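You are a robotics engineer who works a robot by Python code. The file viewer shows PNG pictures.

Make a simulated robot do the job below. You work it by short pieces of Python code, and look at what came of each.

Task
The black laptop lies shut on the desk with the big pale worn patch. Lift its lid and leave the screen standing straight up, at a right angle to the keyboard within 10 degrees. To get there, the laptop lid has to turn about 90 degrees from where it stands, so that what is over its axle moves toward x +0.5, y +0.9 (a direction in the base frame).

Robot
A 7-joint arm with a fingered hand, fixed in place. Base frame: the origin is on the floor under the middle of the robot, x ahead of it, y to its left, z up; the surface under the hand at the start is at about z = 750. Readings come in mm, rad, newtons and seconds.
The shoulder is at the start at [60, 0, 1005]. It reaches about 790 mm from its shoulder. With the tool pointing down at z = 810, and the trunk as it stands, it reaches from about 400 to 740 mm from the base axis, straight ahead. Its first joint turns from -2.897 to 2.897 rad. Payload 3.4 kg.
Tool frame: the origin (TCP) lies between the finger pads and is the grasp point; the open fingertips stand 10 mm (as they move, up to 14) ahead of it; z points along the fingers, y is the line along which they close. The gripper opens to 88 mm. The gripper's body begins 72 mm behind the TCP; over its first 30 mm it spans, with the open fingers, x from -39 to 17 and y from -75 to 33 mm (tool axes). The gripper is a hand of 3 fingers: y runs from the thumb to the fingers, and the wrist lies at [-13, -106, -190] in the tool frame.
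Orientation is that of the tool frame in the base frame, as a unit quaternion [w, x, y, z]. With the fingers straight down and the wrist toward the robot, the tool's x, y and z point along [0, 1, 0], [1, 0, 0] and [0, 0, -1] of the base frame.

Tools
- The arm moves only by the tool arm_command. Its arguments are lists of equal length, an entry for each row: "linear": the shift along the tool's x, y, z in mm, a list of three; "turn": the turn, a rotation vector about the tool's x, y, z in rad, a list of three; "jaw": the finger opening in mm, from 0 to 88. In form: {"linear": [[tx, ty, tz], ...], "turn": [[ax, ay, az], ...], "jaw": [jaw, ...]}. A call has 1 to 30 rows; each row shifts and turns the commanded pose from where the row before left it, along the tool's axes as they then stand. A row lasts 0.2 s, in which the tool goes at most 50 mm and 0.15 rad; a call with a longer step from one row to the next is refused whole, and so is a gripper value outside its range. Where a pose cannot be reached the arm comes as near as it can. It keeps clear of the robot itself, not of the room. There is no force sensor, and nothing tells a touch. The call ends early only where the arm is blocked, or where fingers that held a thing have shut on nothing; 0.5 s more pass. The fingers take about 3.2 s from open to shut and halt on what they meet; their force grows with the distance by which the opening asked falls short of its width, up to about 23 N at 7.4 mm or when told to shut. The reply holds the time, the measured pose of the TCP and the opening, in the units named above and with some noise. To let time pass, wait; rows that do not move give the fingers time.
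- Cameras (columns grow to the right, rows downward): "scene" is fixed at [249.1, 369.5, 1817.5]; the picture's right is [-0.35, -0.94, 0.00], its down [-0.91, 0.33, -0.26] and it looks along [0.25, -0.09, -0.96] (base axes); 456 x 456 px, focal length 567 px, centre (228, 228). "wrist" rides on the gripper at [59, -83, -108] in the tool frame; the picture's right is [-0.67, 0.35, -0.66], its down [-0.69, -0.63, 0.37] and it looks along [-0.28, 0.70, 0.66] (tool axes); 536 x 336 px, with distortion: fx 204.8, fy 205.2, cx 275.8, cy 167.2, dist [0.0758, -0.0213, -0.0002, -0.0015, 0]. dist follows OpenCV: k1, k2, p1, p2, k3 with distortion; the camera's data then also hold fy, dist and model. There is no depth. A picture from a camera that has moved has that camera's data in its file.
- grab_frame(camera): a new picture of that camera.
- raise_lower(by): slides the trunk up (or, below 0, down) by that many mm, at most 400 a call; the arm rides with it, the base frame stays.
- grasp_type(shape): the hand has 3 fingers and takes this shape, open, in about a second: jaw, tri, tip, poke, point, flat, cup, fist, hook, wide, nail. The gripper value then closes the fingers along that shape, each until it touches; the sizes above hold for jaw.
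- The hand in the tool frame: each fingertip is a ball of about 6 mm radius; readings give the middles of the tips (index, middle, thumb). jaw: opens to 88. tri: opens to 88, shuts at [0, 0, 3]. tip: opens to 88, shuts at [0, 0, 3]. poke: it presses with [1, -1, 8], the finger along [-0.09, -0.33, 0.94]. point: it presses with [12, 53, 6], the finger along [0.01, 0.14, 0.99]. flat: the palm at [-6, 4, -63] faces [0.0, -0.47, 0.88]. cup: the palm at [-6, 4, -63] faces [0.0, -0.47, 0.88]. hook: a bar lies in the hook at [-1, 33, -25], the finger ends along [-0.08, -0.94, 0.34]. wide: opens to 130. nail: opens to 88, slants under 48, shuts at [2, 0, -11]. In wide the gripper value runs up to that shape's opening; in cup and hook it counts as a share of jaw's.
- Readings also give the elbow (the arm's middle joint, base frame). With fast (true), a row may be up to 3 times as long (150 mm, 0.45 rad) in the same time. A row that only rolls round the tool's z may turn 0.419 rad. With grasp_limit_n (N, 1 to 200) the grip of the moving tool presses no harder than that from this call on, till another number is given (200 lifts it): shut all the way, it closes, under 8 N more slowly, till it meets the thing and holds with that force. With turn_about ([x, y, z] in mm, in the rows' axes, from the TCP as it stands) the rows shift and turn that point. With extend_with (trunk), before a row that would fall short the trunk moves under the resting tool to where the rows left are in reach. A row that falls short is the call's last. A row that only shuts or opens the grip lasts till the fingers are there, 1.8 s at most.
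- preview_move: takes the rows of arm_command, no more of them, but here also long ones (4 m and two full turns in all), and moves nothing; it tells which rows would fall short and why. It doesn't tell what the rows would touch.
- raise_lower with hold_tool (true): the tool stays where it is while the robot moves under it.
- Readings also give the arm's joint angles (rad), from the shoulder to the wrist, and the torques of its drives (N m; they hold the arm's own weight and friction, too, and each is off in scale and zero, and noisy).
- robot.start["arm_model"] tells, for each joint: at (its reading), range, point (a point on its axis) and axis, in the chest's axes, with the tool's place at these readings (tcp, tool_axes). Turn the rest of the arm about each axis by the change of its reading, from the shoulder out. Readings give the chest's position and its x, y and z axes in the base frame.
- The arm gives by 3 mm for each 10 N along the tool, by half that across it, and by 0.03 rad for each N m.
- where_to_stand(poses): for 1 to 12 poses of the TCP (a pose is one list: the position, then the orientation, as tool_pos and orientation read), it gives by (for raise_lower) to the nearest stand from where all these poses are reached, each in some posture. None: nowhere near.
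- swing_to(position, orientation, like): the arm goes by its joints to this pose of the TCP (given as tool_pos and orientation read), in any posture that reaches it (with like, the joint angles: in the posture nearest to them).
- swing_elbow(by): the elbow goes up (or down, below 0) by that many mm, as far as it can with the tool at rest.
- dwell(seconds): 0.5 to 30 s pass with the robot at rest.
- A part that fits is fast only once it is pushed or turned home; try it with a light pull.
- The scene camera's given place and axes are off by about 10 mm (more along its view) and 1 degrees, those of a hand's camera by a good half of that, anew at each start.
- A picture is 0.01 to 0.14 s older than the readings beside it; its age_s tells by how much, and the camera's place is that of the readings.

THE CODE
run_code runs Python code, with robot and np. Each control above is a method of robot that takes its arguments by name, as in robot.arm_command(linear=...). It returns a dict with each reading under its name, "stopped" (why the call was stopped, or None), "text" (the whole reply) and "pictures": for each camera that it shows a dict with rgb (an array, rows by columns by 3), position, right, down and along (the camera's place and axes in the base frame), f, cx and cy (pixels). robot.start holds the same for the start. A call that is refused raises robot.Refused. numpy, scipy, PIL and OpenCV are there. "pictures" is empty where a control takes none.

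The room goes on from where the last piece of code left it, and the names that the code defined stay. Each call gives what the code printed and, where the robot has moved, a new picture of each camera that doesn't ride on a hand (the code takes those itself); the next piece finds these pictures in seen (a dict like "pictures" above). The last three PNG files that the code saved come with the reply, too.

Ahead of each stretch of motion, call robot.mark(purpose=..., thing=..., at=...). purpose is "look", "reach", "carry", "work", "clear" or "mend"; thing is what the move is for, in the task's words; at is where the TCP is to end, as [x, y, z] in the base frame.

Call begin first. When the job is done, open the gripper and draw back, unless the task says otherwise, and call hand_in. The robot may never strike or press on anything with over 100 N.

Request:
begin()

```text
The code runs in /workdir/runs/start0.
time_s: 0.0
tool_pos: [148.2, 431.0, 1204.2]
orientation: [0.001, 0.707, 0.707, -0.001]
width: 87.6
shape: jaw
fingertips: [[4.9, 49.0, 1.1], [-9.0, 50.4, 3.2], [-0.1, -49.7, 0.9]]
joint angles: [-1.686, 0.56, -0.222, 0.483, -0.583, 1.986, 1.227]
joint torques: [0.22, -9.57, -0.88, -3.82, -0.31, -0.16, -0.02]
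elbow: [48.3, 167.0, 1209.7]
trunk travel left (down, up): [-478.0, 112.0]
chest position: [-1.3, 0.7, 1004.1]
chest axes: [[1.0, 0.0004, 0.0009], [-0.0004, 1.0, -0.0013], [-0.0009, 0.0013, 1.0]]
at 0 s; pictures: scene
```

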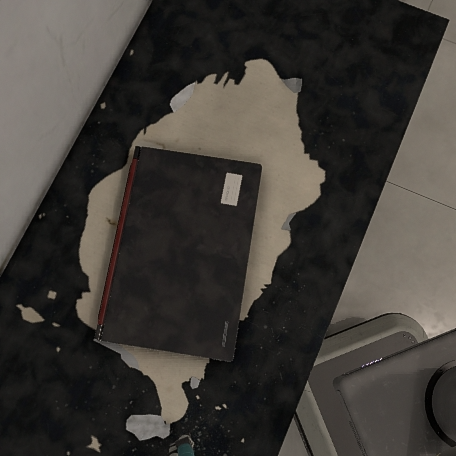

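```python
from PIL import Image
import cv2
s=robot.start
for k,v in s.items():
    if k not in('pictures',): print(k,v)
p=s['pictures']['scene']
print({k:v for k,v in p.items() if k!='rgb'})
Image.fromarray(p['rgb']).resize((1368,1368),Image.LANCZOS).save('a.png')
w=robot.grab_frame(camera='wrist')
pw=w['pictures']['wrist']
print({k:v for k,v in pw.items() if k!='rgb'})
Image.fromarray(pw['rgb']).resize((1608,1008),Image.LANCZOS).save('b.png')
```

```text
stopped None
text time_s: 0.0
tool_pos: [148.2, 431.0, 1204.2]
orientation: [0.001, 0.707, 0.707, -0.001]
width: 87.6
shape: jaw
fingertips: [[4.9, 49.0, 1.1], [-9.0, 50.4, 3.2], [-0.1, -49.7, 0.9]]
joint angles: [-1.686, 0.56, -0.222, 0.483, -0.583, 1.986, 1.227]
joint torques: [0.22, -9.57, -0.88, -3.82, -0.31, -0.16, -0.02]
elbow: [48.3, 167.0, 1209.7]
trunk travel left (down, up): [-478.0, 112.0]
chest position: [-1.3, 0.7, 1004.1]
chest axes: [[1.0, 0.0004, 0.0009], [-0.0004, 1.0, -0.0013], [-0.0009, 0.0013, 1.0]]
time_s 0.0
tool_pos [148.2, 431.0, 1204.2]
orientation [0.001, 0.707, 0.707, -0.001]
width 87.6
shape jaw
fingertips [[4.9, 49.0, 1.1], [-9.0, 50.4, 3.2], [-0.1, -49.7, 0.9]]
joint angles [-1.686, 0.56, -0.222, 0.483, -0.583, 1.986, 1.227]
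joint torques [0.22, -9.57, -0.88, -3.82, -0.31, -0.16, -0.02]
elbow [48.3, 167.0, 1209.7]
trunk travel left (down, up) [-478.0, 112.0]
chest position [-1.3, 0.7, 1004.1]
chest axes [[1.0, 0.0004, 0.0009], [-0.0004, 1.0, -0.0013], [-0.0009, 0.0013, 1.0]]
arm_model {'at': [-1.68599, 0.56095, -0.22078, 0.48293, -0.58207, 1.98688, 1.22662], 'range': [[-2.86234, 2.86234], [-1.46608, 2.05949], [-2.56563, 2.56563], [0.03491, 2.56563], [-2.86234, 2.86234], [-2.00713, 2.00713], [-3.00197, 3.00197]], 'point': [[60.8, -1.1, -153.2], [60.9, -1.3, 0.3], [56.2, 39.8, 66.5], [49.4, 165.0, 203.2], [45.1, 233.2, 283.1], [45.8, 414.8, 390.8], [87.8, 415.0, 334.9]], 'axis': [[-0.0009, 0.0013, -1.0], [-0.9934, -0.1149, 0.0008], [-0.0603, 0.5273, 0.8475], [-0.9907, 0.0723, -0.1155], [0.0033, 0.8602, 0.51], [-0.7526, 0.338, -0.5651], [0.6009, 0.0016, -0.7993]], 'slides': [False, False, False, False, False, False, False], 'tcp': [151.5, 427.9, 200.9], 'tool_axes': [[-0.0005, 1.0, 0.0017], [1.0, 0.0005, -0.0011], [-0.0011, 0.0017, -1.0]]}
{'position': array([ 249.1,  369.5, 1817.5]), 'right': array([-0.3468, -0.9379,  0.    ]), 'down': array([-0.9051,  0.3347, -0.2623]), 'along': array([ 0.246, -0.091, -0.965]), 'f': 567.3, 'cx': 228.0, 'cy': 228.0, 'age_s': 0.047}
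{'position': array([  65.5,  490.8, 1312. ]), 'right': array([ 0.3492, -0.6698,  0.6553]), 'down': array([-0.6303, -0.6853, -0.3648]), 'along': array([ 0.6935, -0.2856, -0.6614]), 'f': 204.8, 'cx': 275.8, 'cy': 167.2, 'fy': 205.2, 'dist': array([ 0.0758, -0.0213, -0.0002, -0.0015,  0.    ]), 'model': 'radial', 'age_s': 0.049}
at 0 s; pictures: a.png, b.png
```

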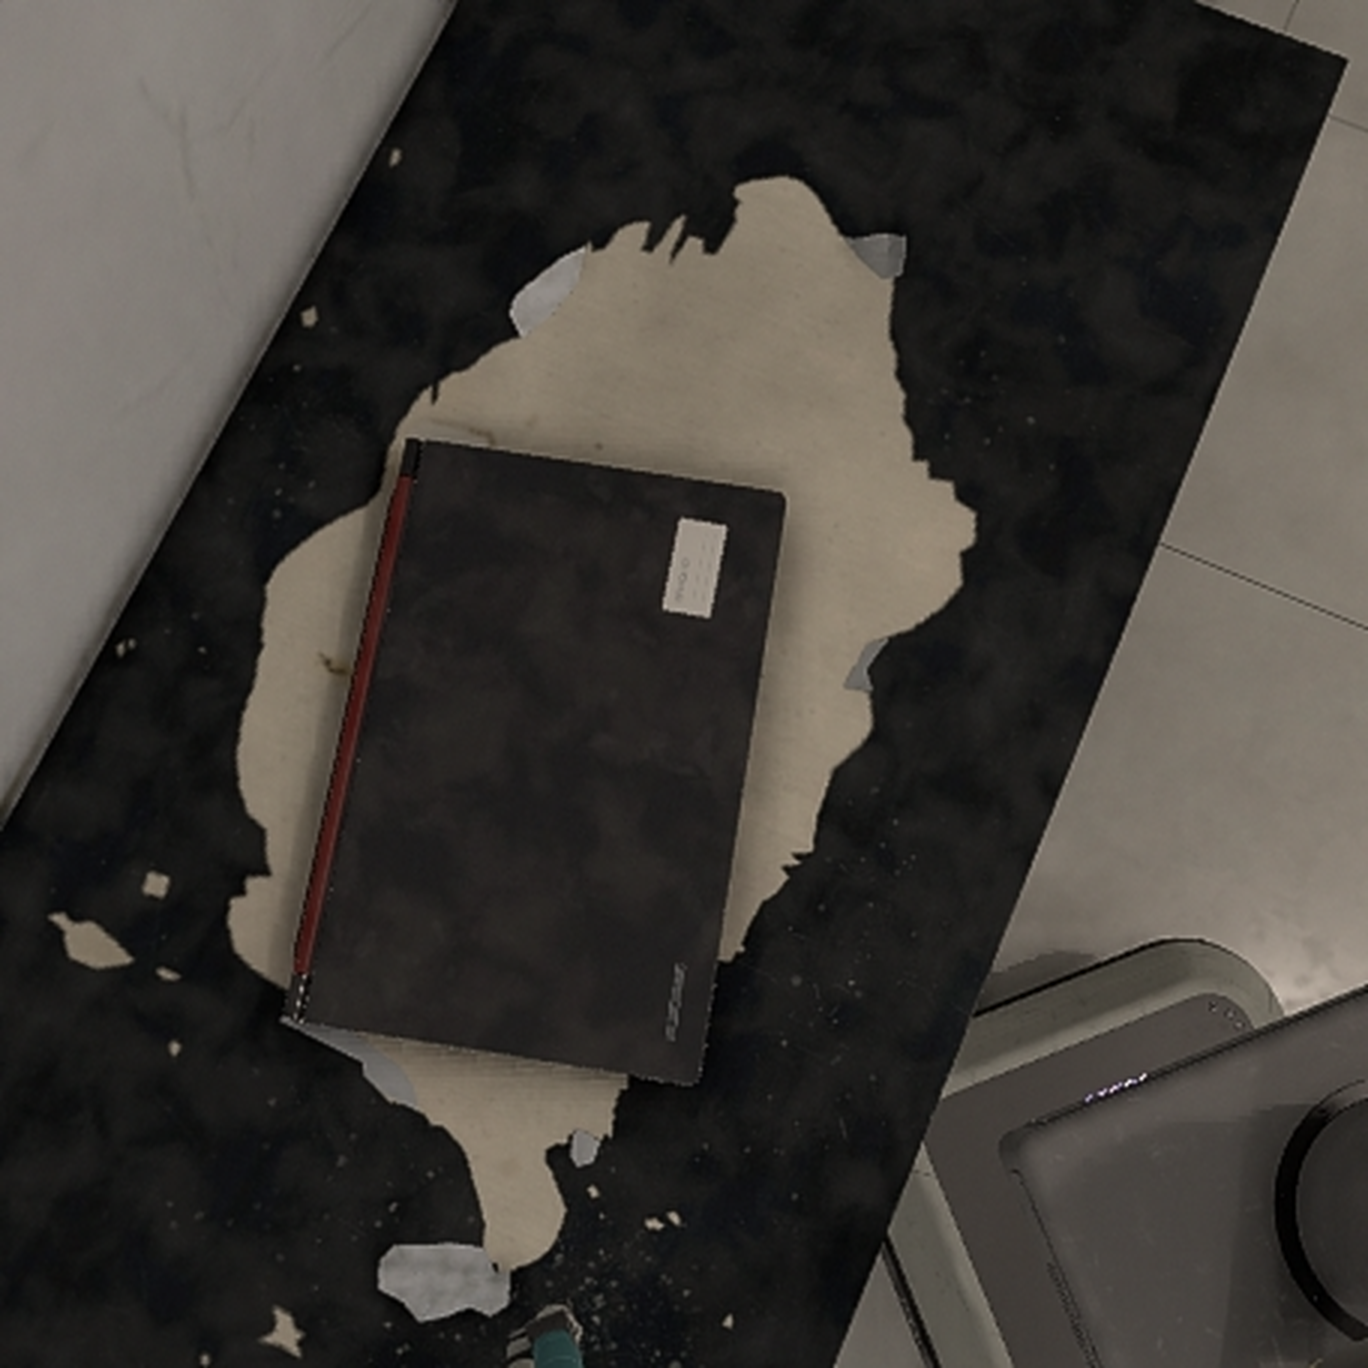

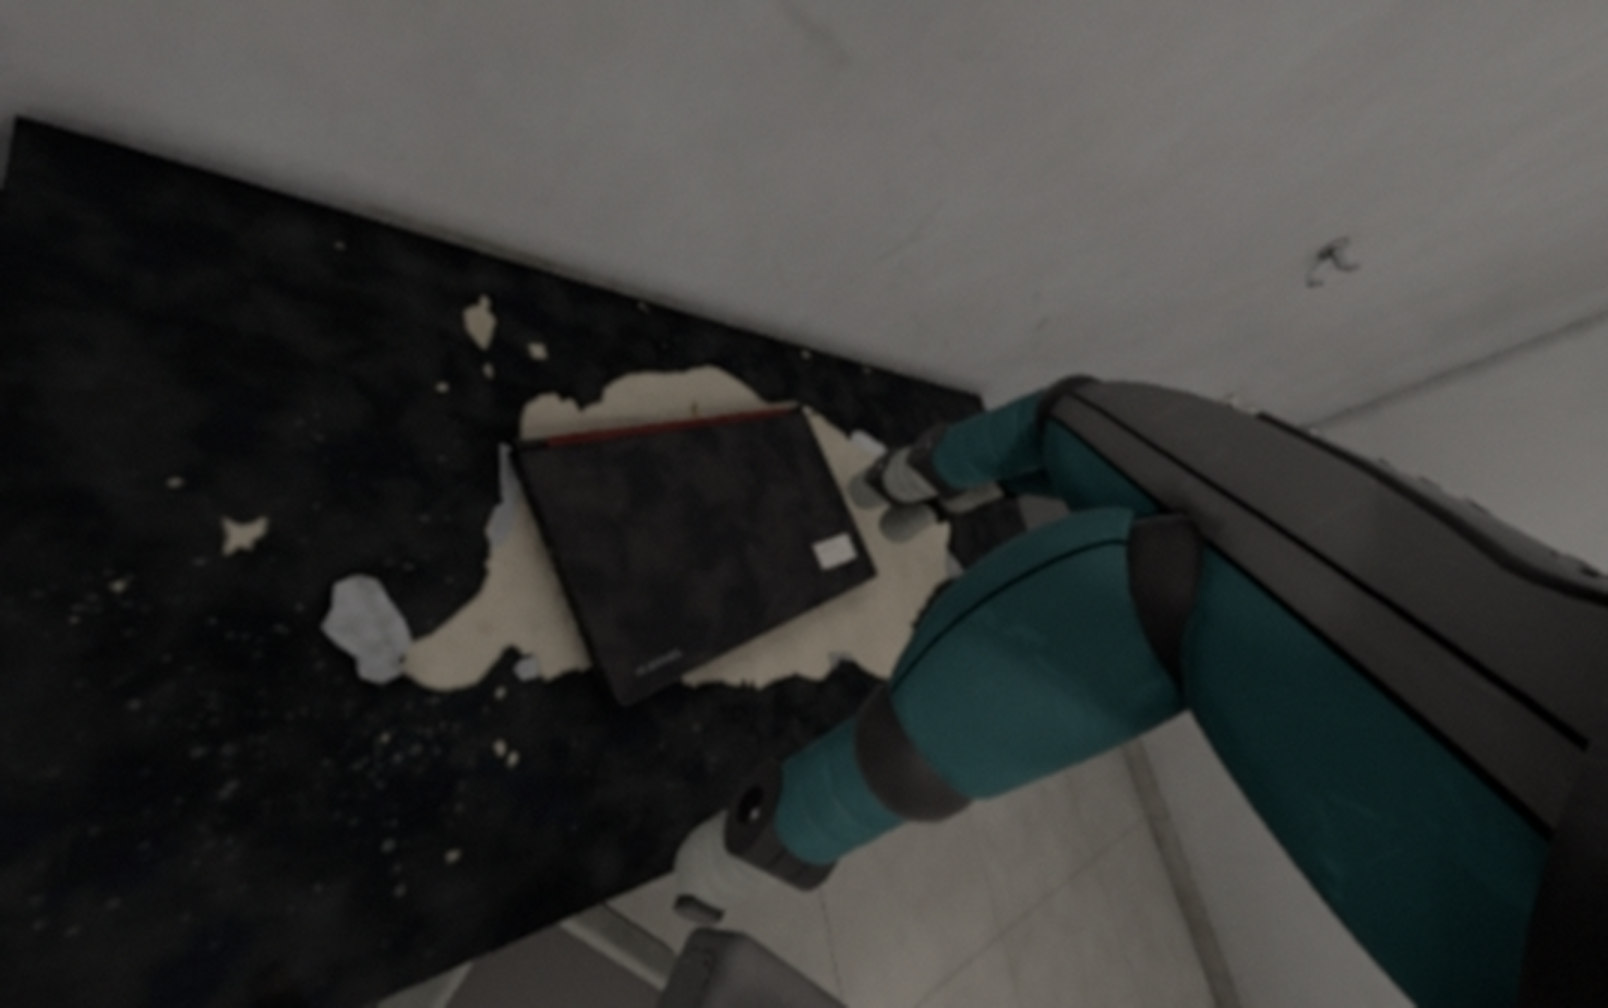

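```python
from scipy.spatial.transform import Rotation as Rot
np.set_printoptions(precision=3,suppress=True)
def ray(c,u,v):
    if 'dist' in c:
        K=np.array([[c['f'],0,c['cx']],[0,c['fy'],c['cy']],[0,0,1]])
        x,y=cv2.undistortPoints(np.array([[[u,v]]],float),K,np.array(c['dist']))[0,0]
    else:
        x,y=(u-c['cx'])/c['f'],(v-c['cy'])/c['f']
    d=x*np.array(c['right'])+y*np.array(c['down'])+np.array(c['along'])
    return np.array(c['position'],float),d/np.linalg.norm(d)
def onz(c,u,v,z):
    o,d=ray(c,u,v); return o+d*(z-o[2])/d[2]
def proj(c,P):
    P=np.atleast_2d(np.array(P,float))-c['position']
    X=np.c_[P@c['right'],P@c['down'],P@c['along']]
    if 'dist' in c:
        K=np.array([[c['f'],0,c['cx']],[0,c['fy'],c['cy']],[0,0,1]])
        return cv2.projectPoints(X,np.zeros(3),np.zeros(3),K,np.array(c['dist']))[0][:,0]
    return np.c_[c['cx']+c['f']*X[:,0]/X[:,2],c['cy']+c['f']*X[:,1]/X[:,2]]
def tri(rs):
    A=np.zeros((3,3));b=np.zeros(3)
    for o,d in rs:
        M=np.eye(3)-np.outer(d,d);A+=M;b+=M@o
    P=np.linalg.solve(A,b)
    return P,[np.linalg.norm(np.cross(P-o,d)) for o,d in rs]
def avg(cam,n=8):
    ps=[robot.grab_frame(camera=cam)['pictures'][cam] for i in range(n)]
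    c=dict(ps[-1]); c['rgb']=np.mean([q['rgb'].astype(float) for q in ps],0)
    for k in ('position','right','down','along'): c[k]=np.mean([q[k] for q in ps],0)
    return c
def crop(c,x0,y0,x1,y1,sc,name,gain=1,gam=1):
    im=np.clip(255*(np.clip(c['rgb'][y0:y1,x0:x1].astype(float)*gain/255,0,1))**gam,0,255).astype(np.uint8)
    im=cv2.resize(im,None,fx=sc,fy=sc,interpolation=cv2.INTER_CUBIC)
    Image.fromarray(im).save(name); return im
S0=avg('scene',12); W0=avg('wrist',12)
crop(S0,80,130,280,380,6,'a.png',1.5,0.7)
crop(W0,140,110,320,250,8,'b.png',1.7,0.7)
pairs={'hinge far':((408,438),(803,405)),'front far':((786,494),(875,574)),'front near':((702,1085),(622,708)),'hinge near':((284,1018),(512,443)),
'spot1':((156,884),(537,350)),'spot2':((285,1332),(243,534)),'spot3':((175,1048),(442,387)),'label':((695,568),(833,551)),'spot4':((584,1147),(527,666)),'spot5':((309,316),(805,354))}
for k,(a,b) in pairs.items():
    print(k,*tri([ray(S0,a[0]/3-.5,a[1]/3-.5),ray(W0,b[0]/3-.5,b[1]/3-.5)]), onz(S0,a[0]/3-.5,a[1]/3-.5,770))
```

```text
hinge far [733.026 374.281 775.729] [np.float64(10.746395278804835), np.float64(10.746395278804783)] [739.786 384.479 770.   ]
front far [610.395 154.26  767.576] [np.float64(10.610317976215592), np.float64(10.610317976215601)] [615.662 163.417 770.   ]
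front near [274.372 340.243 766.067] [np.float64(9.150969329209257), np.float64(9.150969329209268)] [279.892 347.535 770.   ]
hinge near [406.399 567.599 749.933] [np.float64(7.382181075184267), np.float64(7.382181075184412)] [404.729 571.17  770.   ]
spot1 [519.092 624.481 732.602] [np.float64(6.200325661915706), np.float64(6.200325661915674)] [510.379 621.844 770.   ]
spot2 [231.923 633.638 703.017] [np.float64(4.613694775087696), np.float64(4.61369477508768)] [233.152 622.219 770.   ]
spot3 [416.882 643.332 726.337] [np.float64(5.622705588537027), np.float64(5.622705588537129)] [410.444 637.946 770.   ]
label [582.186 228.556 770.972] [np.float64(10.681355486451734), np.float64(10.681355486451734)] [588.225 237.476 770.   ]
spot4 [267.26  420.876 728.887] [np.float64(8.25353704755545), np.float64(8.253537047555628)] [270.582 425.807 770.   ]
spot5 [858.799 411.065 744.826] [np.float64(10.600045056920699), np.float64(10.600045056920749)] [848.064 420.048 770.   ]
at 0 s; pictures: a.png, b.png
```

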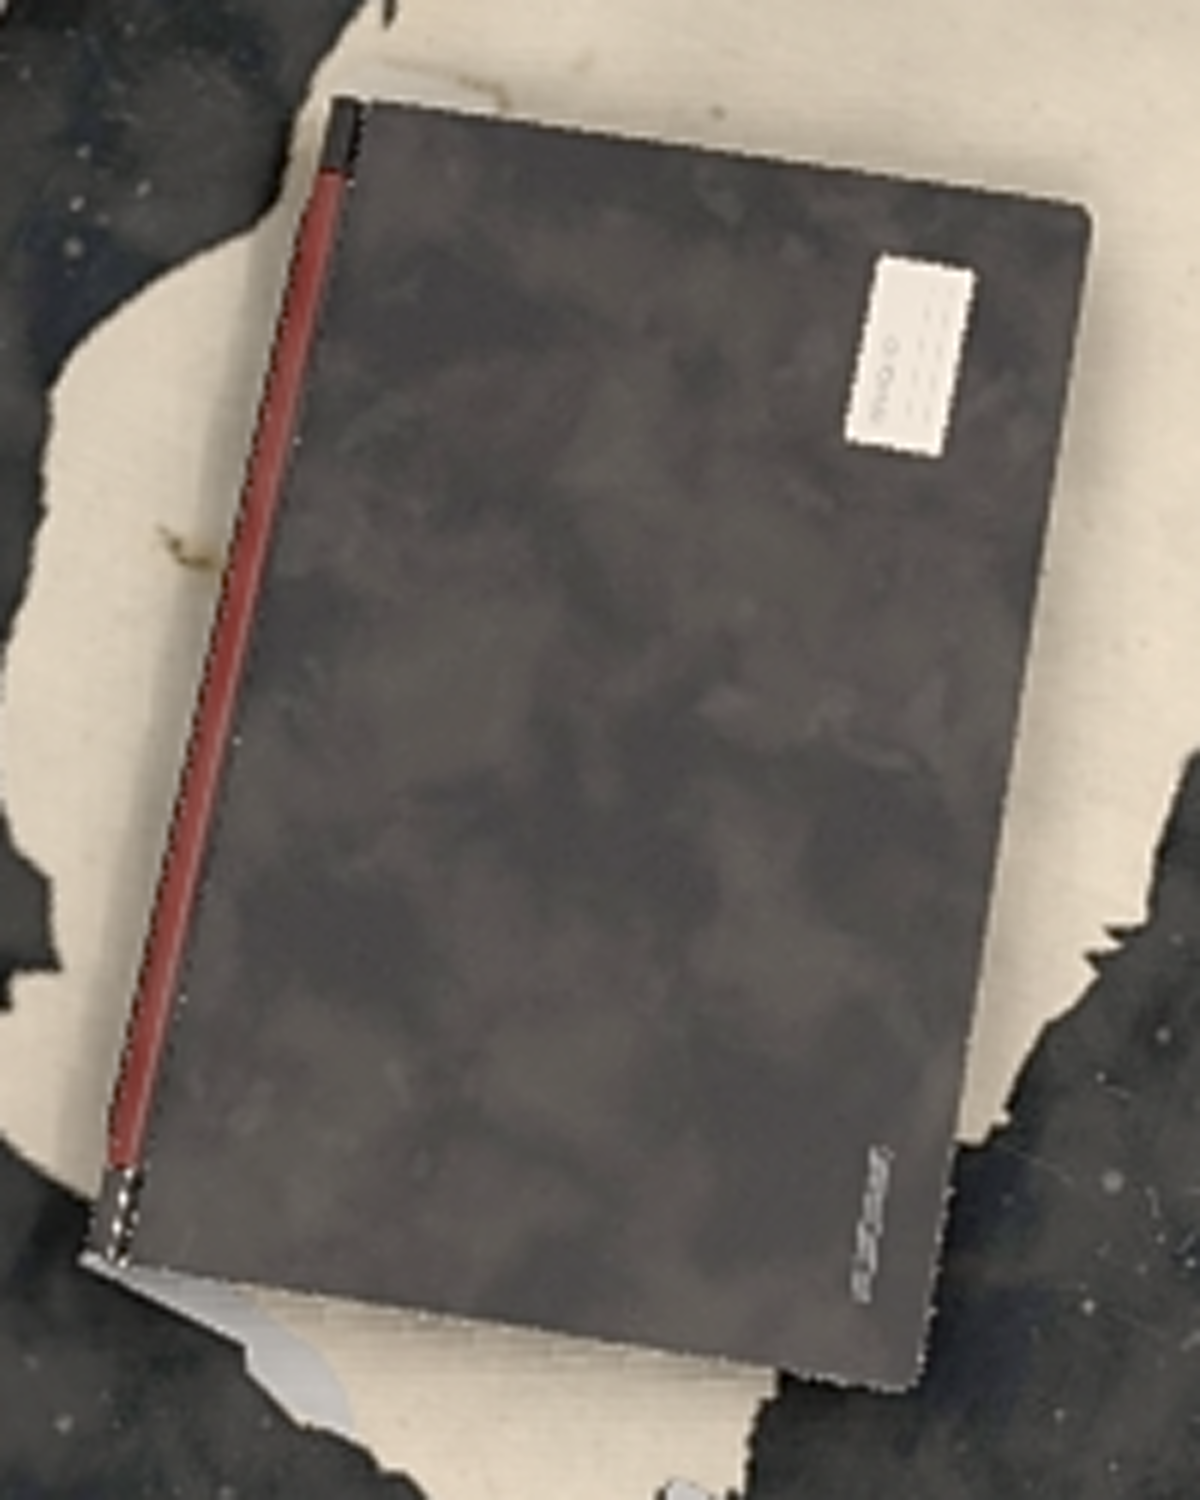

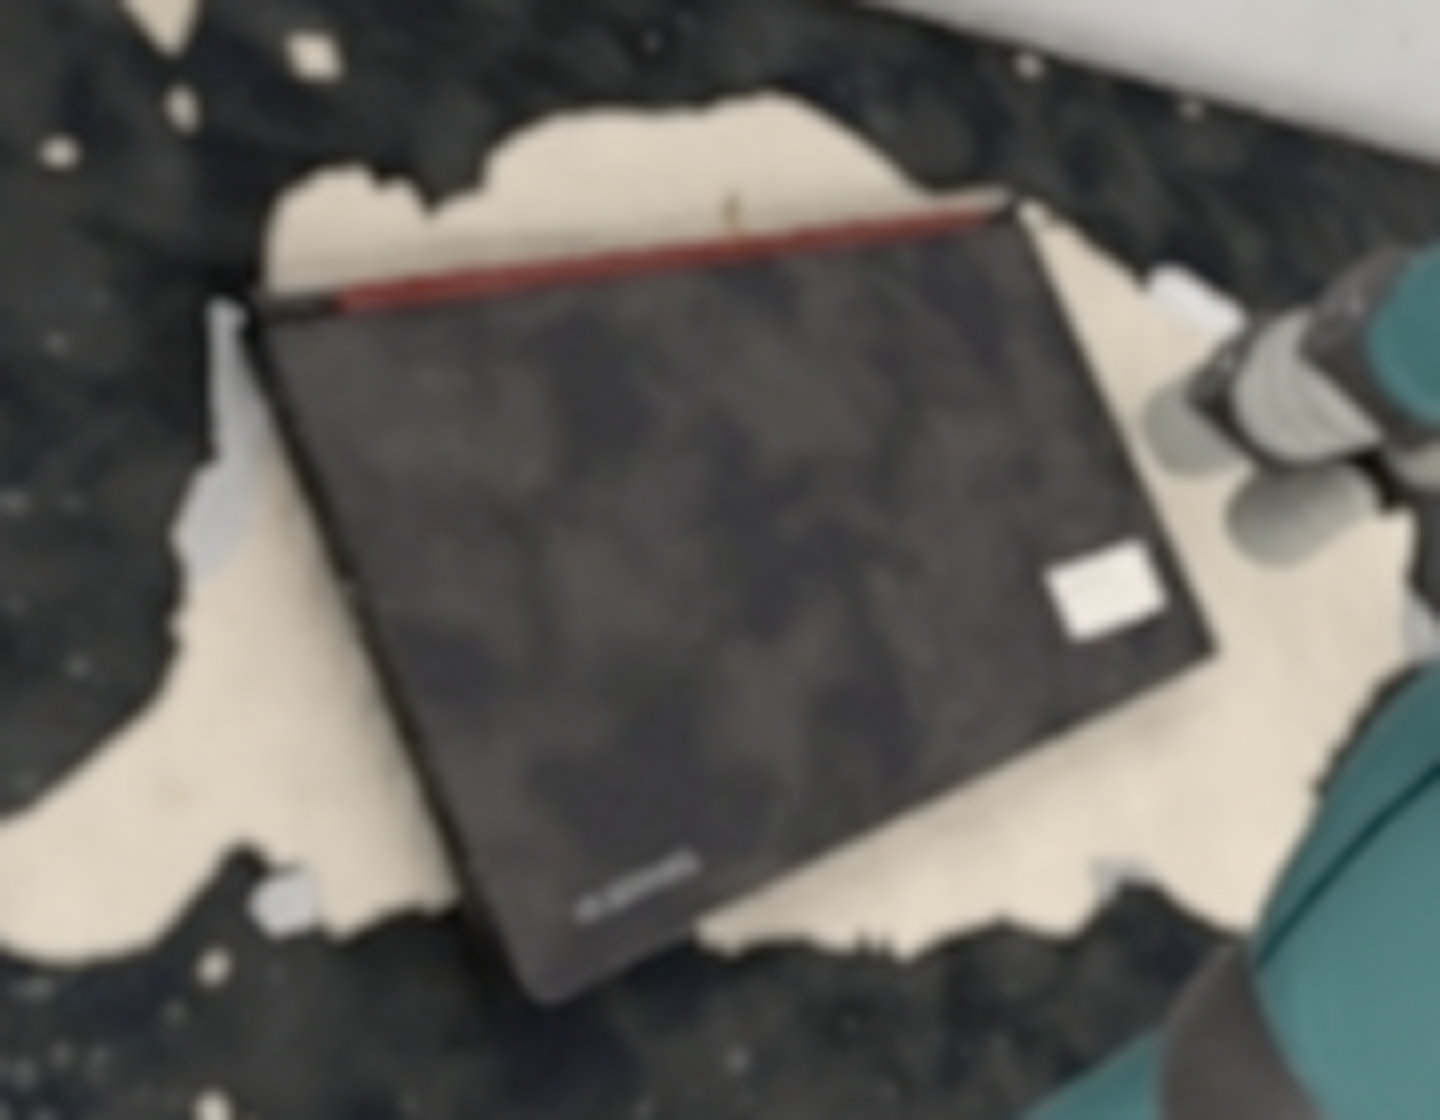

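```python
from scipy.optimize import least_squares
am=robot.start['arm_model']
q0=np.array(am['at']);PT=np.array(am['point']);AX=np.array(am['axis']);AX/=np.linalg.norm(AX,axis=1)[:,None];RG=np.array(am['range'])
chest=np.array(s['chest position'])
def fk(q,dz=0):
    R=np.eye(3);p=np.zeros(3);pts=[]
    for i in range(7):
        pts.append(R@PT[i]+p)
        Ri=Rot.from_rotvec(AX[i]*(q[i]-q0[i])).as_matrix()
        p=R@(PT[i]-Ri@PT[i])+p;R=R@Ri
    c=chest+[0,0,dz]
    return R@np.array(am['tcp'])+p+c,R@np.array(am['tool_axes']).T,np.array(pts)+c
def ik(P,R,qi,w=0.5):
    def f(q):
        p,r,_=fk(q); return np.r_[p-P,300*Rot.from_matrix(r@R.T).as_rotvec(),w*(q-qi)]
    r=least_squares(f,np.clip(qi,RG[:,0]+.01,RG[:,1]-.01),bounds=(RG[:,0],RG[:,1]))
    return r.x,np.linalg.norm(r.fun[:6])
def q2R(q): return Rot.from_quat([q[1],q[2],q[3],q[0]]).as_matrix()
def R2q(R):
    x=Rot.from_matrix(R).as_quat(); return [float(x[3]),float(x[0]),float(x[1]),float(x[2])]
Z=np.array([0,0,1.]);n=np.array([.487,.873,0]);n/=np.linalg.norm(n);t=np.cross(n,Z)
for a in [(1346,60),(835,1368),(458,0),(0,828),(1195,0)]: print(a,onz(S0,a[0]/3,a[1]/3,750))
def ori(pitch,roll,yaw=0):
    # roll 0: palm up (tool y down); roll>0 lowers the camera side
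    R=np.c_[t,-Z,n]
    R=Rot.from_rotvec(Z*np.radians(yaw)).as_matrix()@Rot.from_rotvec(-t*np.radians(pitch)).as_matrix()@R@Rot.from_rotvec([0,0,np.radians(roll)]).as_matrix()
    return R
F=np.array([445,250,768.]);H=F+245*n
tipP=np.array([12,52,0.])
rng=np.random.default_rng(0)
for pr in [(10,0,0),(10,40,0),(10,0,-20),(10,40,-20),(40,180,0)]:
    R=ori(*pr);print(pr,R.T.round(2).tolist())
    tp=tipP if pr[1]<100 else np.array([0,-50,1.])
    q=q0.copy()
    for th in [-1,0,30,60,90]:
        P=(H+235*(-n*np.cos(np.radians(th))+Z*np.sin(np.radians(th))) if th>=0 else F-60*n+40*Z)-R@tp
        q,e=ik(P,R,q);pts=fk(q)[2];print(th,q,round(e,1),pts[3].round(),pts[5].round())
crop(W0,160,135,225,245,12,'b.png',3,0.7)
```

```text
(1346, 60) [ 793.346 -341.332  750.   ]
(835, 1368) [100.972 329.911 750.   ]
(458, 0) [1063.547  244.106  750.   ]
(0, 828) [583.019 709.33  750.   ]
(1195, 0) [ 877.041 -260.29   750.   ]
(10, 0, 0) [[0.87, -0.49, -0.0], [-0.08, -0.15, -0.98], [0.48, 0.86, -0.17]]
-1 [-1.243  0.37  -0.996  2.433  1.801  0.772  0.855] 0.0 [ 123.   95. 1240.] [316.  70. 997.]
0 [-1.182  0.663 -0.801  2.2    2.014  0.8    0.907] 0.0 [ 150.  155. 1195.] [351. 132. 956.]
30 [-1.469  0.419 -1.104  2.073  1.482  0.716  1.46 ] 0.0 [ 102.  115. 1236.] [ 366.  159. 1074.]
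60 [-1.449  0.604 -1.159  1.603  1.282  0.904  1.948] 0.0 [ 110.  153. 1211.] [ 408.  234. 1160.]
90 [-1.051  1.016 -1.067  0.707  1.311  1.102  2.436] 0.0 [ 200.  184. 1128.] [ 465.  337. 1191.]
(10, 40, 0) [[0.61, -0.47, -0.63], [-0.63, 0.2, -0.75], [0.48, 0.86, -0.17]]
-1 [-0.637  0.593 -0.651  2.082  1.468  1.289  1.524] 0.0 [ 207.   82. 1205.] [408.  15. 976.]
0 [-0.654  0.794 -0.529  1.869  1.615  1.215  1.581] 0.0 [ 234.  111. 1166.] [442.  76. 936.]
30 [-0.768  0.55  -0.623  1.78   1.418  1.219  1.935] 0.0 [ 189.   96. 1212.] [ 458.  103. 1053.]
60 [-0.803  0.65  -0.628  1.32   1.359  1.265  2.345] 0.0 [ 199.  114. 1195.] [ 500.  179. 1139.]
90 [-0.585  1.175 -0.504  0.241  1.307  1.282  2.913] 16.8 [ 279.  125. 1077.] [ 540.  273. 1163.]
(10, 0, -20) [[0.65, -0.76, -0.0], [-0.13, -0.11, -0.98], [0.74, 0.64, -0.17]]
-1 [-1.851  0.823 -1.414  2.512  2.159  0.849  1.304] 0.0 [  39.  195. 1178.] [279. 112. 996.]
0 [-1.7    1.    -1.17   2.251  2.294  0.787  1.405] 0.0 [  62.  228. 1134.] [313. 173. 956.]
30 [-1.884  0.936 -1.544  2.115  1.77   0.838  1.897] 0.0 [  28.  210. 1158.] [ 328.  201. 1074.]
60 [-1.711  1.019 -1.604  1.625  1.523  0.989  2.35 ] 0.0 [  63.  223. 1142.] [ 370.  276. 1160.]
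90 [-1.204  1.196 -1.55   0.697  1.488  1.113  2.885] 0.0 [ 179.  213. 1099.] [ 428.  378. 1191.]
(10, 40, -20) [[0.42, -0.65, -0.63], [-0.52, 0.4, -0.75], [0.74, 0.64, -0.17]]
-1 [-0.876  0.476 -0.799  2.34   1.795  1.09   1.54 ] 0.0 [ 169.   91. 1225.] [346.  28. 976.]
0 [-0.878  0.706 -0.642  2.126  1.998  1.048  1.573] 0.0 [ 197.  132. 1185.] [380.  90. 936.]
30 [-1.03   0.393 -0.77   2.041  1.632  0.885  1.993] 0.0 [ 143.   92. 1236.] [ 396.  117. 1053.]
60 [-1.109  0.493 -0.817  1.617  1.423  0.902  2.479] 0.0 [ 146.  117. 1223.] [ 438.  192. 1139.]
90 [-0.923  0.927 -0.791  0.815  1.392  1.002  2.969] 0.0 [ 214.  162. 1142.] [ 495.  295. 1171.]
(40, 180, 0) [[-0.87, 0.49, -0.0], [0.31, 0.56, 0.77], [0.37, 0.67, -0.64]]
-1 [-0.454  0.708 -0.323  2.281 -0.847 -1.557  0.269] 0.0 [ 239.   74. 1181.] [338.  32. 888.]
0 [-0.504  0.903 -0.211  2.029 -0.695 -1.453  0.267] 0.0 [ 260.  102. 1139.] [372.  94. 848.]
30 [-0.564  0.534 -0.227  2.075 -0.765 -1.181  0.454] 0.0 [ 200.   79. 1212.] [388. 121. 965.]
60 [-0.641  0.503 -0.185  1.744 -0.822 -0.854  0.685] 0.0 [ 188.   87. 1216.] [ 430.  196. 1051.]
90 [-0.7    0.847 -0.16   1.064 -0.998 -0.571  1.023] 0.0 [ 230.  135. 1152.] [ 487.  299. 1083.]
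at 0 s; pictures: b.png
```

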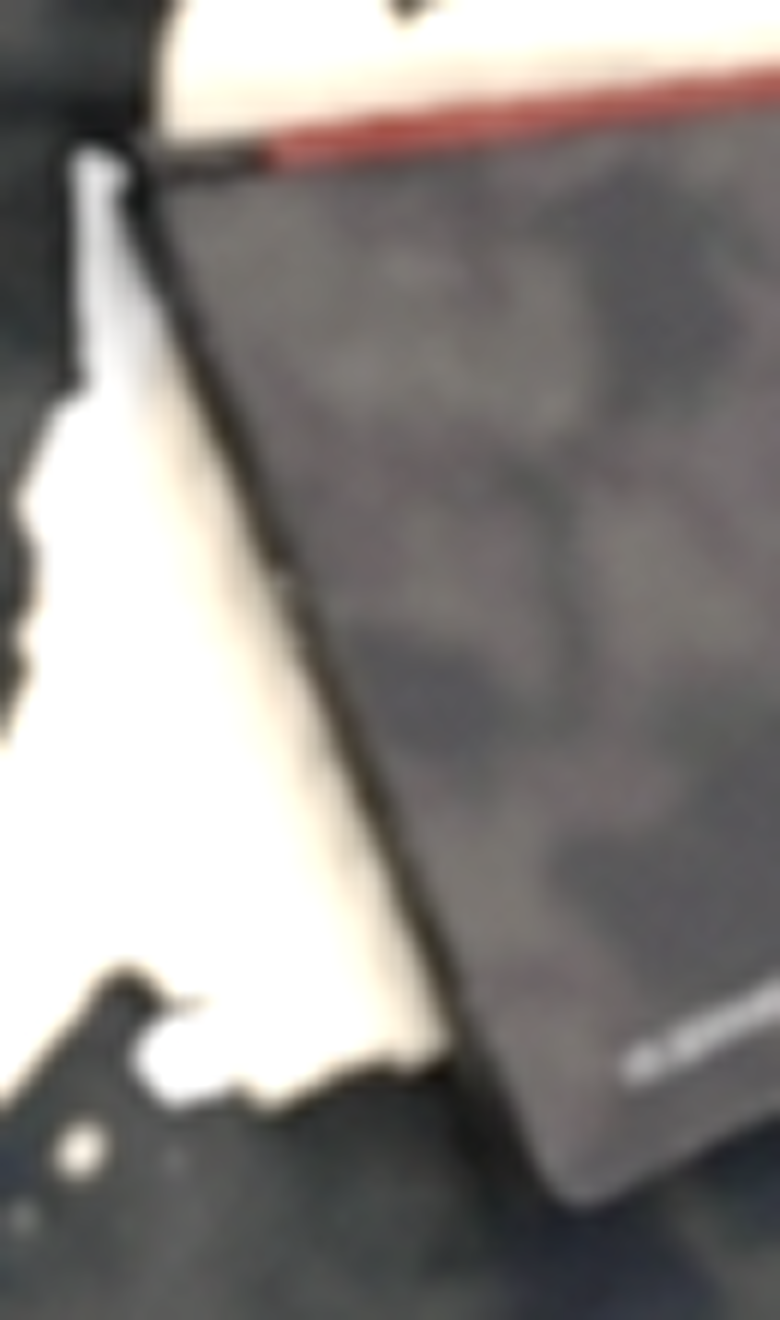

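```python
from scipy.spatial.transform import Slerp
cmdP=np.array(s['tool_pos']);cmdR=q2R(s['orientation'])
def rows(poses,jaw=88):
    P,R=cmdP.copy(),cmdR.copy();L=[];T=[]
    for p,r in poses:
        L.append((R.T@(p-P)).tolist());T.append(Rot.from_matrix(R.T@r).as_rotvec().tolist());P,R=p,r
    return dict(linear=L,turn=T,jaw=[jaw]*len(L))
def go(poses,jaw=88,**k):
    global cmdP,cmdR,last
    last=robot.arm_command(**rows(poses,jaw),**k)
    cmdP,cmdR=poses[-1][0].copy(),poses[-1][1].copy()
    print(last['text']);print('stopped',last['stopped'],'err',np.array(last['tool_pos'])-cmdP,Rot.from_matrix(q2R(last['orientation'])@cmdR.T).as_rotvec())
    return last
def path(P0,R0,P1,R1,N,ref=np.zeros(3),ease=True):
    sl=Slerp([0,1],Rot.from_matrix([R0,R1]));a=P0+R0@ref;b=P1+R1@ref;o=[]
    for i in range(1,N+1):
        u=i/N
        if ease: u=.5*u+.5*(3*u*u-2*u**3)
        r=sl(min(u,1)).as_matrix();o.append((a+(b-a)*u-r@ref,r))
    return o
def avg(cam,n=8):
    rs=[robot.grab_frame(camera=cam) for i in range(n)];ps=[r['pictures'][cam] for r in rs]
    c=dict(ps[-1]); c['rgb']=np.mean([q['rgb'].astype(float) for q in ps],0)
    for k in ('position','right','down','along'): c[k]=np.mean([q[k] for q in ps],0)
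    if 'tool_pos' in rs[0]:
        c['P']=np.mean([r['tool_pos'] for r in rs],0);c['R']=Rot.from_matrix([q2R(r['orientation']) for r in rs]).mean().as_matrix()
        for k,kk in(('tips','fingertips'),('tau','joint torques'),('q','joint angles')):
            if kk in rs[0]: c[k]=np.mean([r[kk] for r in rs],0)
    return c
W0=avg('wrist',12);print(W0.keys())
R1=ori(12,25,-10);P1=F-95*n+65*Z-R1@tipP
wr=np.array([-13,-106,-190.])
pa=path(cmdP,cmdR,P1,R1,22,ref=wr*0.5)
q=q0.copy()
for p,r in pa:
    q,e=ik(p,r,q);print(p.round(),q,round(e,1),fk(q)[2][5].round())
rw=rows(pa);print(np.linalg.norm(rw['linear'],axis=1).max(),np.linalg.norm(rw['turn'],axis=1).max())
print(robot.preview_move(**rw)['text'])
```

```text
dict_keys(['position', 'right', 'down', 'along', 'f', 'cx', 'cy', 'fy', 'dist', 'model', 'age_s', 'rgb'])
[ 153.  423. 1194.] [-1.7    0.452 -0.22   0.691 -0.558  1.914  1.352] 0.0 [  52.  410. 1386.]
[ 159.  414. 1182.] [-1.704  0.346 -0.225  0.883 -0.527  1.841  1.475] 0.0 [  63.  398. 1377.]
[ 166.  403. 1168.] [-1.7    0.251 -0.234  1.053 -0.494  1.769  1.596] 0.0 [  77.  385. 1366.]
[ 174.  392. 1152.] [-1.692  0.161 -0.247  1.21  -0.458  1.696  1.716] 0.0 [  92.  369. 1353.]
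[ 183.  379. 1136.] [-1.678  0.076 -0.263  1.359 -0.422  1.618  1.832] 0.0 [ 108.  352. 1339.]
[ 192.  367. 1118.] [-1.659 -0.005 -0.281  1.501 -0.386  1.535  1.944] 0.0 [ 126.  333. 1323.]
[ 203.  354. 1100.] [-1.635 -0.082 -0.303  1.635 -0.351  1.446  2.049] 0.0 [ 144.  312. 1305.]
[ 215.  340. 1082.] [-1.605 -0.154 -0.33   1.763 -0.316  1.352  2.145] 0.0 [ 162.  290. 1287.]
[ 227.  327. 1063.] [-1.57  -0.22  -0.361  1.882 -0.28   1.255  2.229] 0.0 [ 180.  267. 1267.]
[ 241.  314. 1045.] [-1.532 -0.278 -0.399  1.993 -0.242  1.154  2.299] 0.0 [ 198.  243. 1247.]
[ 255.  301. 1027.] [-1.492 -0.326 -0.445  2.093 -0.201  1.052  2.354] 0.0 [ 216.  218. 1225.]
[ 270.  287. 1010.] [-1.454 -0.361 -0.502  2.182 -0.153  0.95   2.389] 0.0 [ 232.  194. 1203.]
[286. 274. 993.] [-1.423 -0.384 -0.573  2.257 -0.096  0.851  2.402] 0.0 [ 248.  170. 1181.]
[302. 261. 977.] [-1.407 -0.393 -0.663  2.319 -0.025  0.757  2.392] 0.0 [ 262.  147. 1159.]
[319. 247. 962.] [-1.414 -0.391 -0.777  2.366  0.06   0.672  2.357] 0.0 [ 276.  125. 1137.]
[335. 234. 948.] [-1.457 -0.385 -0.921  2.399  0.158  0.598  2.302] 0.0 [ 288.  105. 1116.]
[351. 221. 934.] [-1.544 -0.386 -1.098  2.418  0.252  0.535  2.242] 0.0 [ 299.   86. 1096.]
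[366. 209. 922.] [-1.66  -0.412 -1.293  2.425  0.316  0.48   2.203] 0.0 [ 309.   68. 1078.]
[381. 197. 910.] [-1.763 -0.463 -1.462  2.423  0.345  0.432  2.189] 0.0 [ 317.   53. 1061.]
[394. 186. 900.] [-1.835 -0.522 -1.59   2.414  0.359  0.391  2.187] 0.0 [ 325.   40. 1046.]
[405. 177. 891.] [-1.88  -0.579 -1.681  2.402  0.369  0.36   2.187] 0.0 [ 331.   29. 1033.]
[414. 168. 884.] [-1.908 -0.628 -1.746  2.388  0.376  0.336  2.189] 0.0 [ 336.   20. 1023.]
26.58649626922841 0.15846783953173119
every row is in reach
fingertips at the last pose, as now bent (base frame): [[399.0, 173.0, 838.0], [390.0, 182.0, 843.0], [439.0, 163.0, 928.0]]
at 0 s; pictures: scene
```

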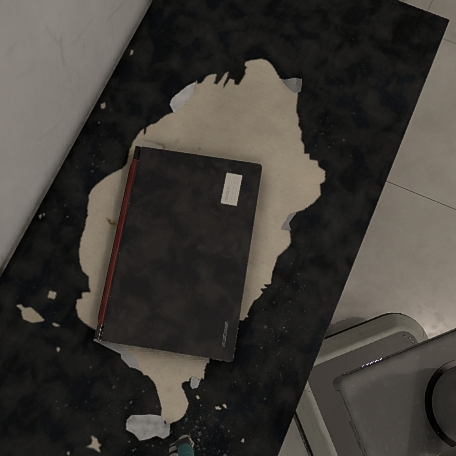

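```python
pa=path(cmdP,cmdR,P1,R1,24,ref=wr*0.5)
robot.mark(purpose='reach',thing='laptop lid',at=P1.tolist())
r1=go(pa[:14]);W1=avg('wrist',12)
if r1['stopped'] is None:
    r2=go(pa[14:]);W2=avg('wrist',12)
    crop(W2,0,0,536,336,3,'b.png',1.5,.7)
crop(W1,0,0,536,336,3,'a.png',1.5,.7)
```

```text
time_s: 4.2
tool_pos: [285.4, 275.5, 997.1]
orientation: [-0.473, 0.877, 0.063, 0.061]
width: 87.5
shape: jaw
fingertips: [[4.9, 49.0, 1.1], [-9.0, 50.4, 3.2], [-0.1, -49.7, 0.9]]
joint angles: [-1.414, -0.387, -0.555, 2.248, -0.103, 0.869, 2.395]
joint torques: [0.49, -1.9, 0.65, -5.26, 0.06, -0.18, -0.12]
elbow: [68.3, -73.1, 1258.1]
joints allow a turn about the tool's z of: [2.269, -0.698]
trunk travel left (down, up): [-478.0, 112.0]
chest position: [-0.8, 0.6, 1004.1]
chest axes: [[1.0, 0.0, 0.0006], [0.0, 1.0, -0.0006], [-0.0006, 0.0006, 1.0]]
stopped None err [ 2.108 -0.747  0.914] [ 0.    -0.003 -0.005]
time_s: 6.7
tool_pos: [416.4, 170.3, 882.3]
orientation: [-0.626, 0.658, -0.412, 0.075]
width: 87.5
shape: jaw
fingertips: [[4.9, 49.0, 1.1], [-9.0, 50.4, 3.2], [-0.1, -49.7, 0.9]]
joint angles: [-1.948, -0.588, -1.798, 2.379, 0.524, 0.358, 2.049]
joint torques: [0.02, 4.45, 2.36, -2.79, 0.25, 0.01, -0.03]
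elbow: [145.0, -126.6, 1218.5]
joints allow a turn about the tool's z of: [3.491, -0.524]
trunk travel left (down, up): [-478.0, 112.0]
chest position: [-0.5, 0.4, 1004.4]
chest axes: [[1.0, 0.0, 0.0004], [0.0, 1.0, -0.0004], [-0.0004, 0.0004, 1.0]]
stopped None err [ 2.221  1.857 -1.759] [0.005 0.001 0.004]
at 7 s; pictures: scene, b.png, a.png
```

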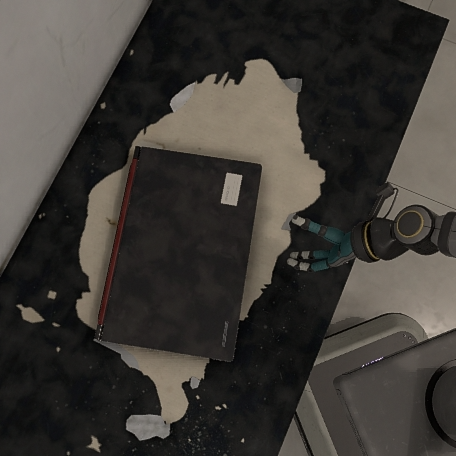

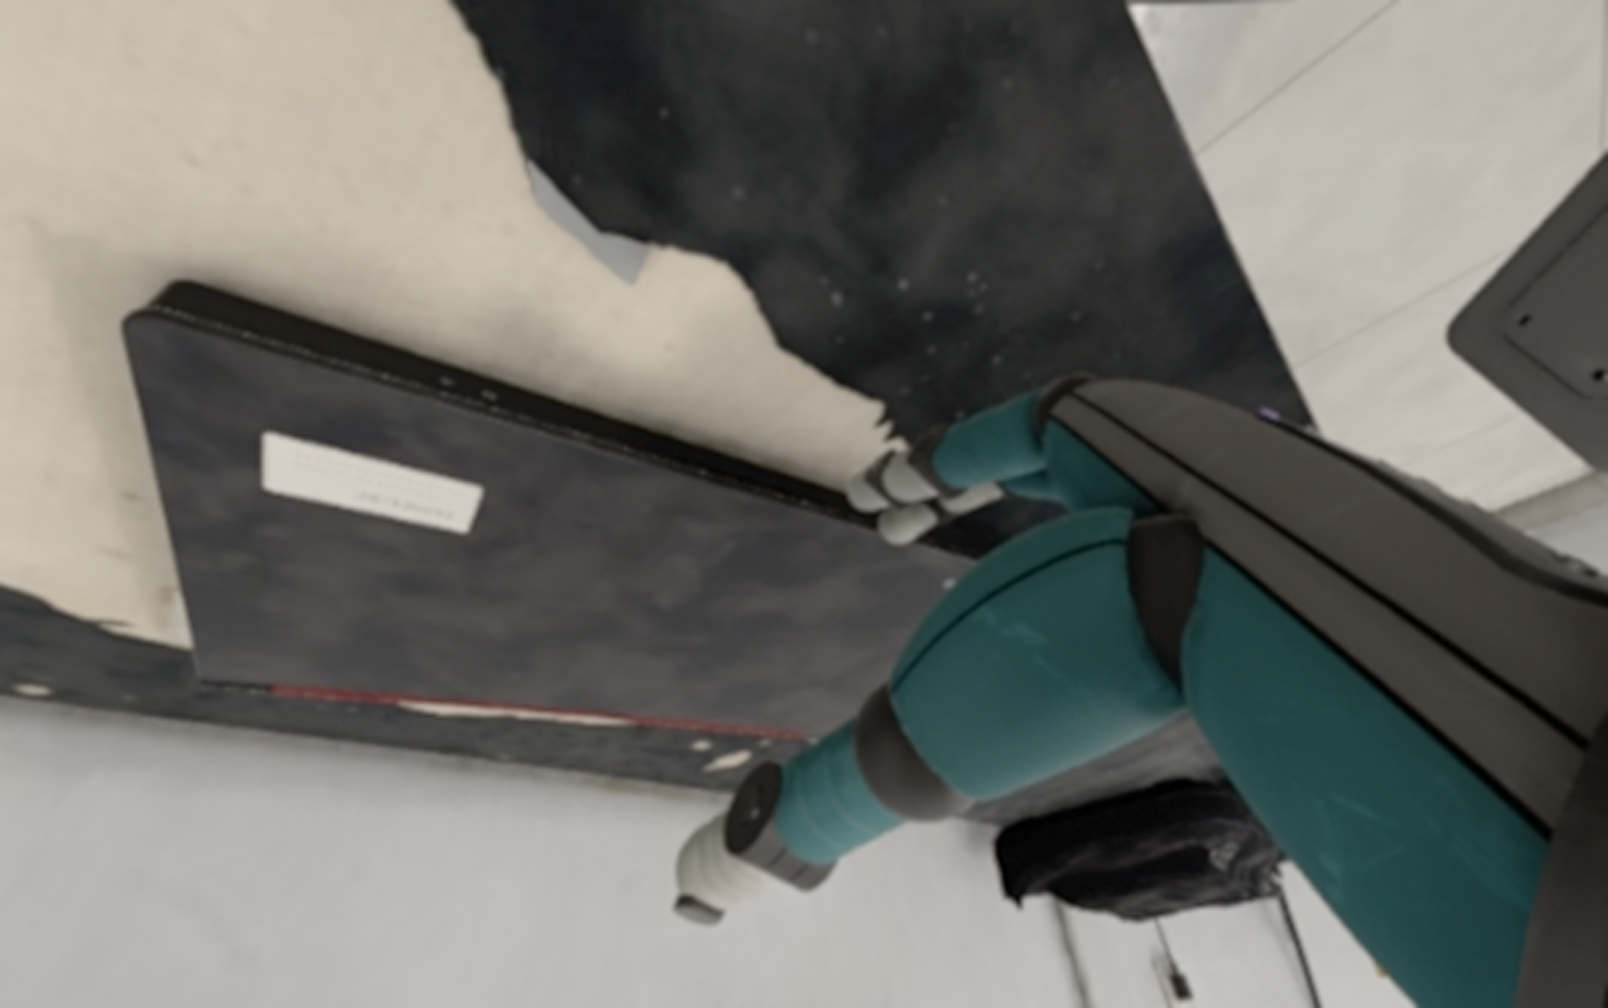

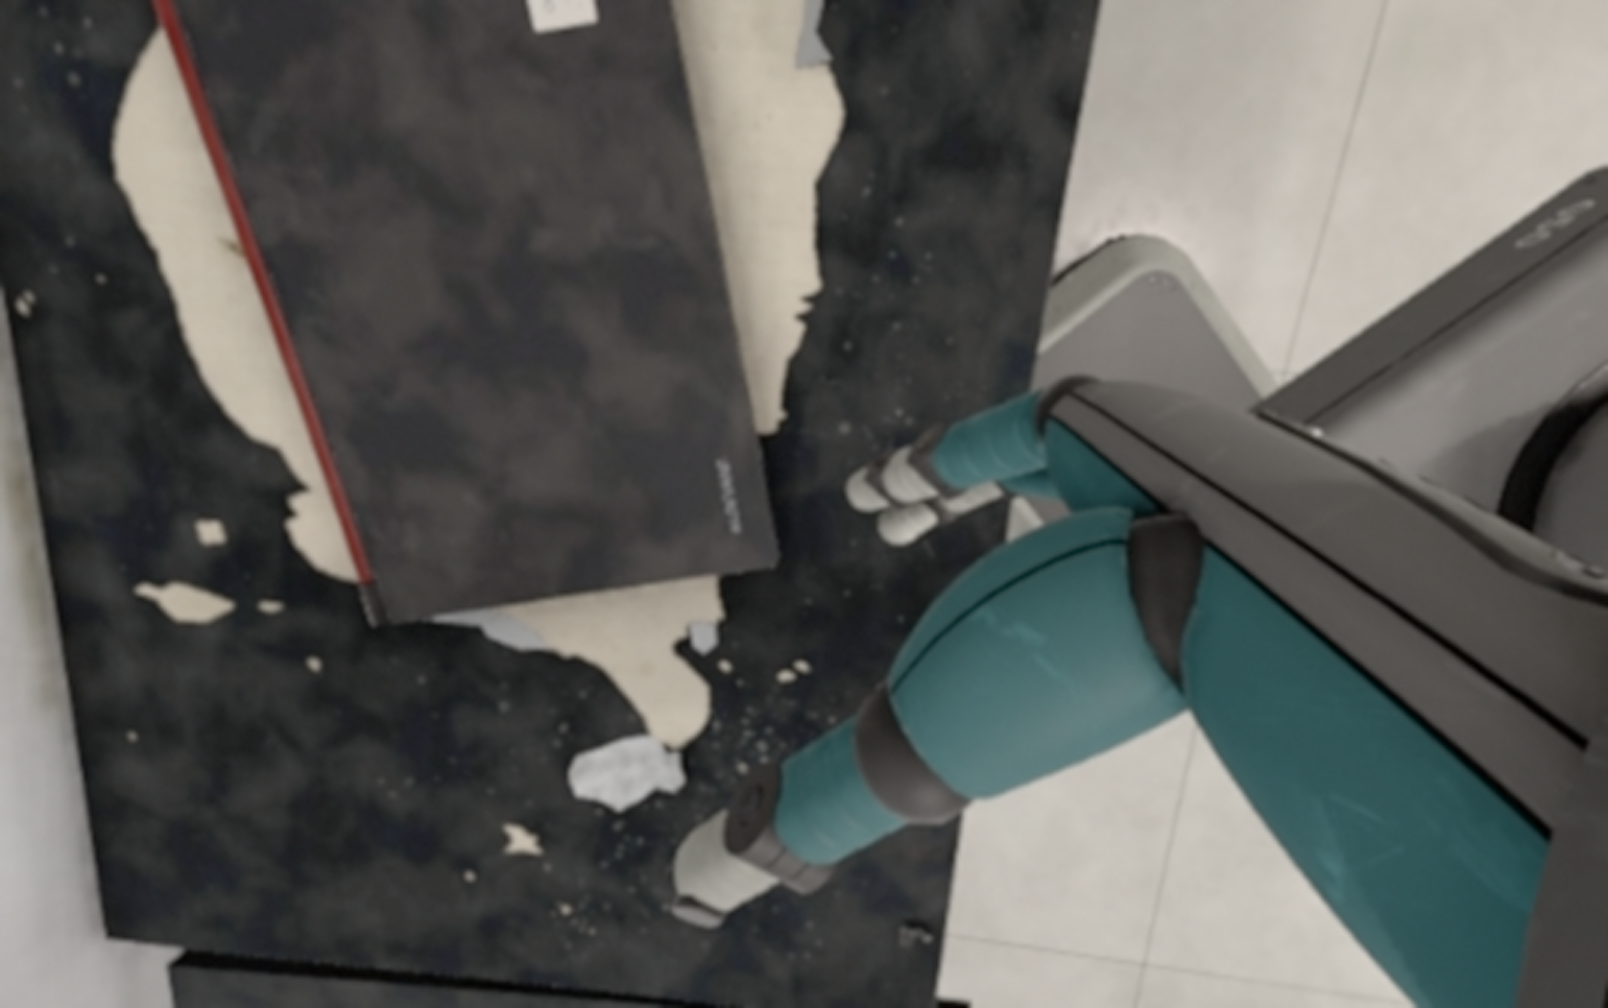

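```python
W2=avg('wrist',30);S2=avg('scene',12)
crop(W2,30,80,130,140,14,'a.png',2.5,.6)
crop(W2,130,110,300,190,9,'b.png',4,.6)
crop(S2,260,190,360,290,10,'c.png',1.5,.7)
```

```text
at 7 s; pictures: a.png, b.png, c.png
```

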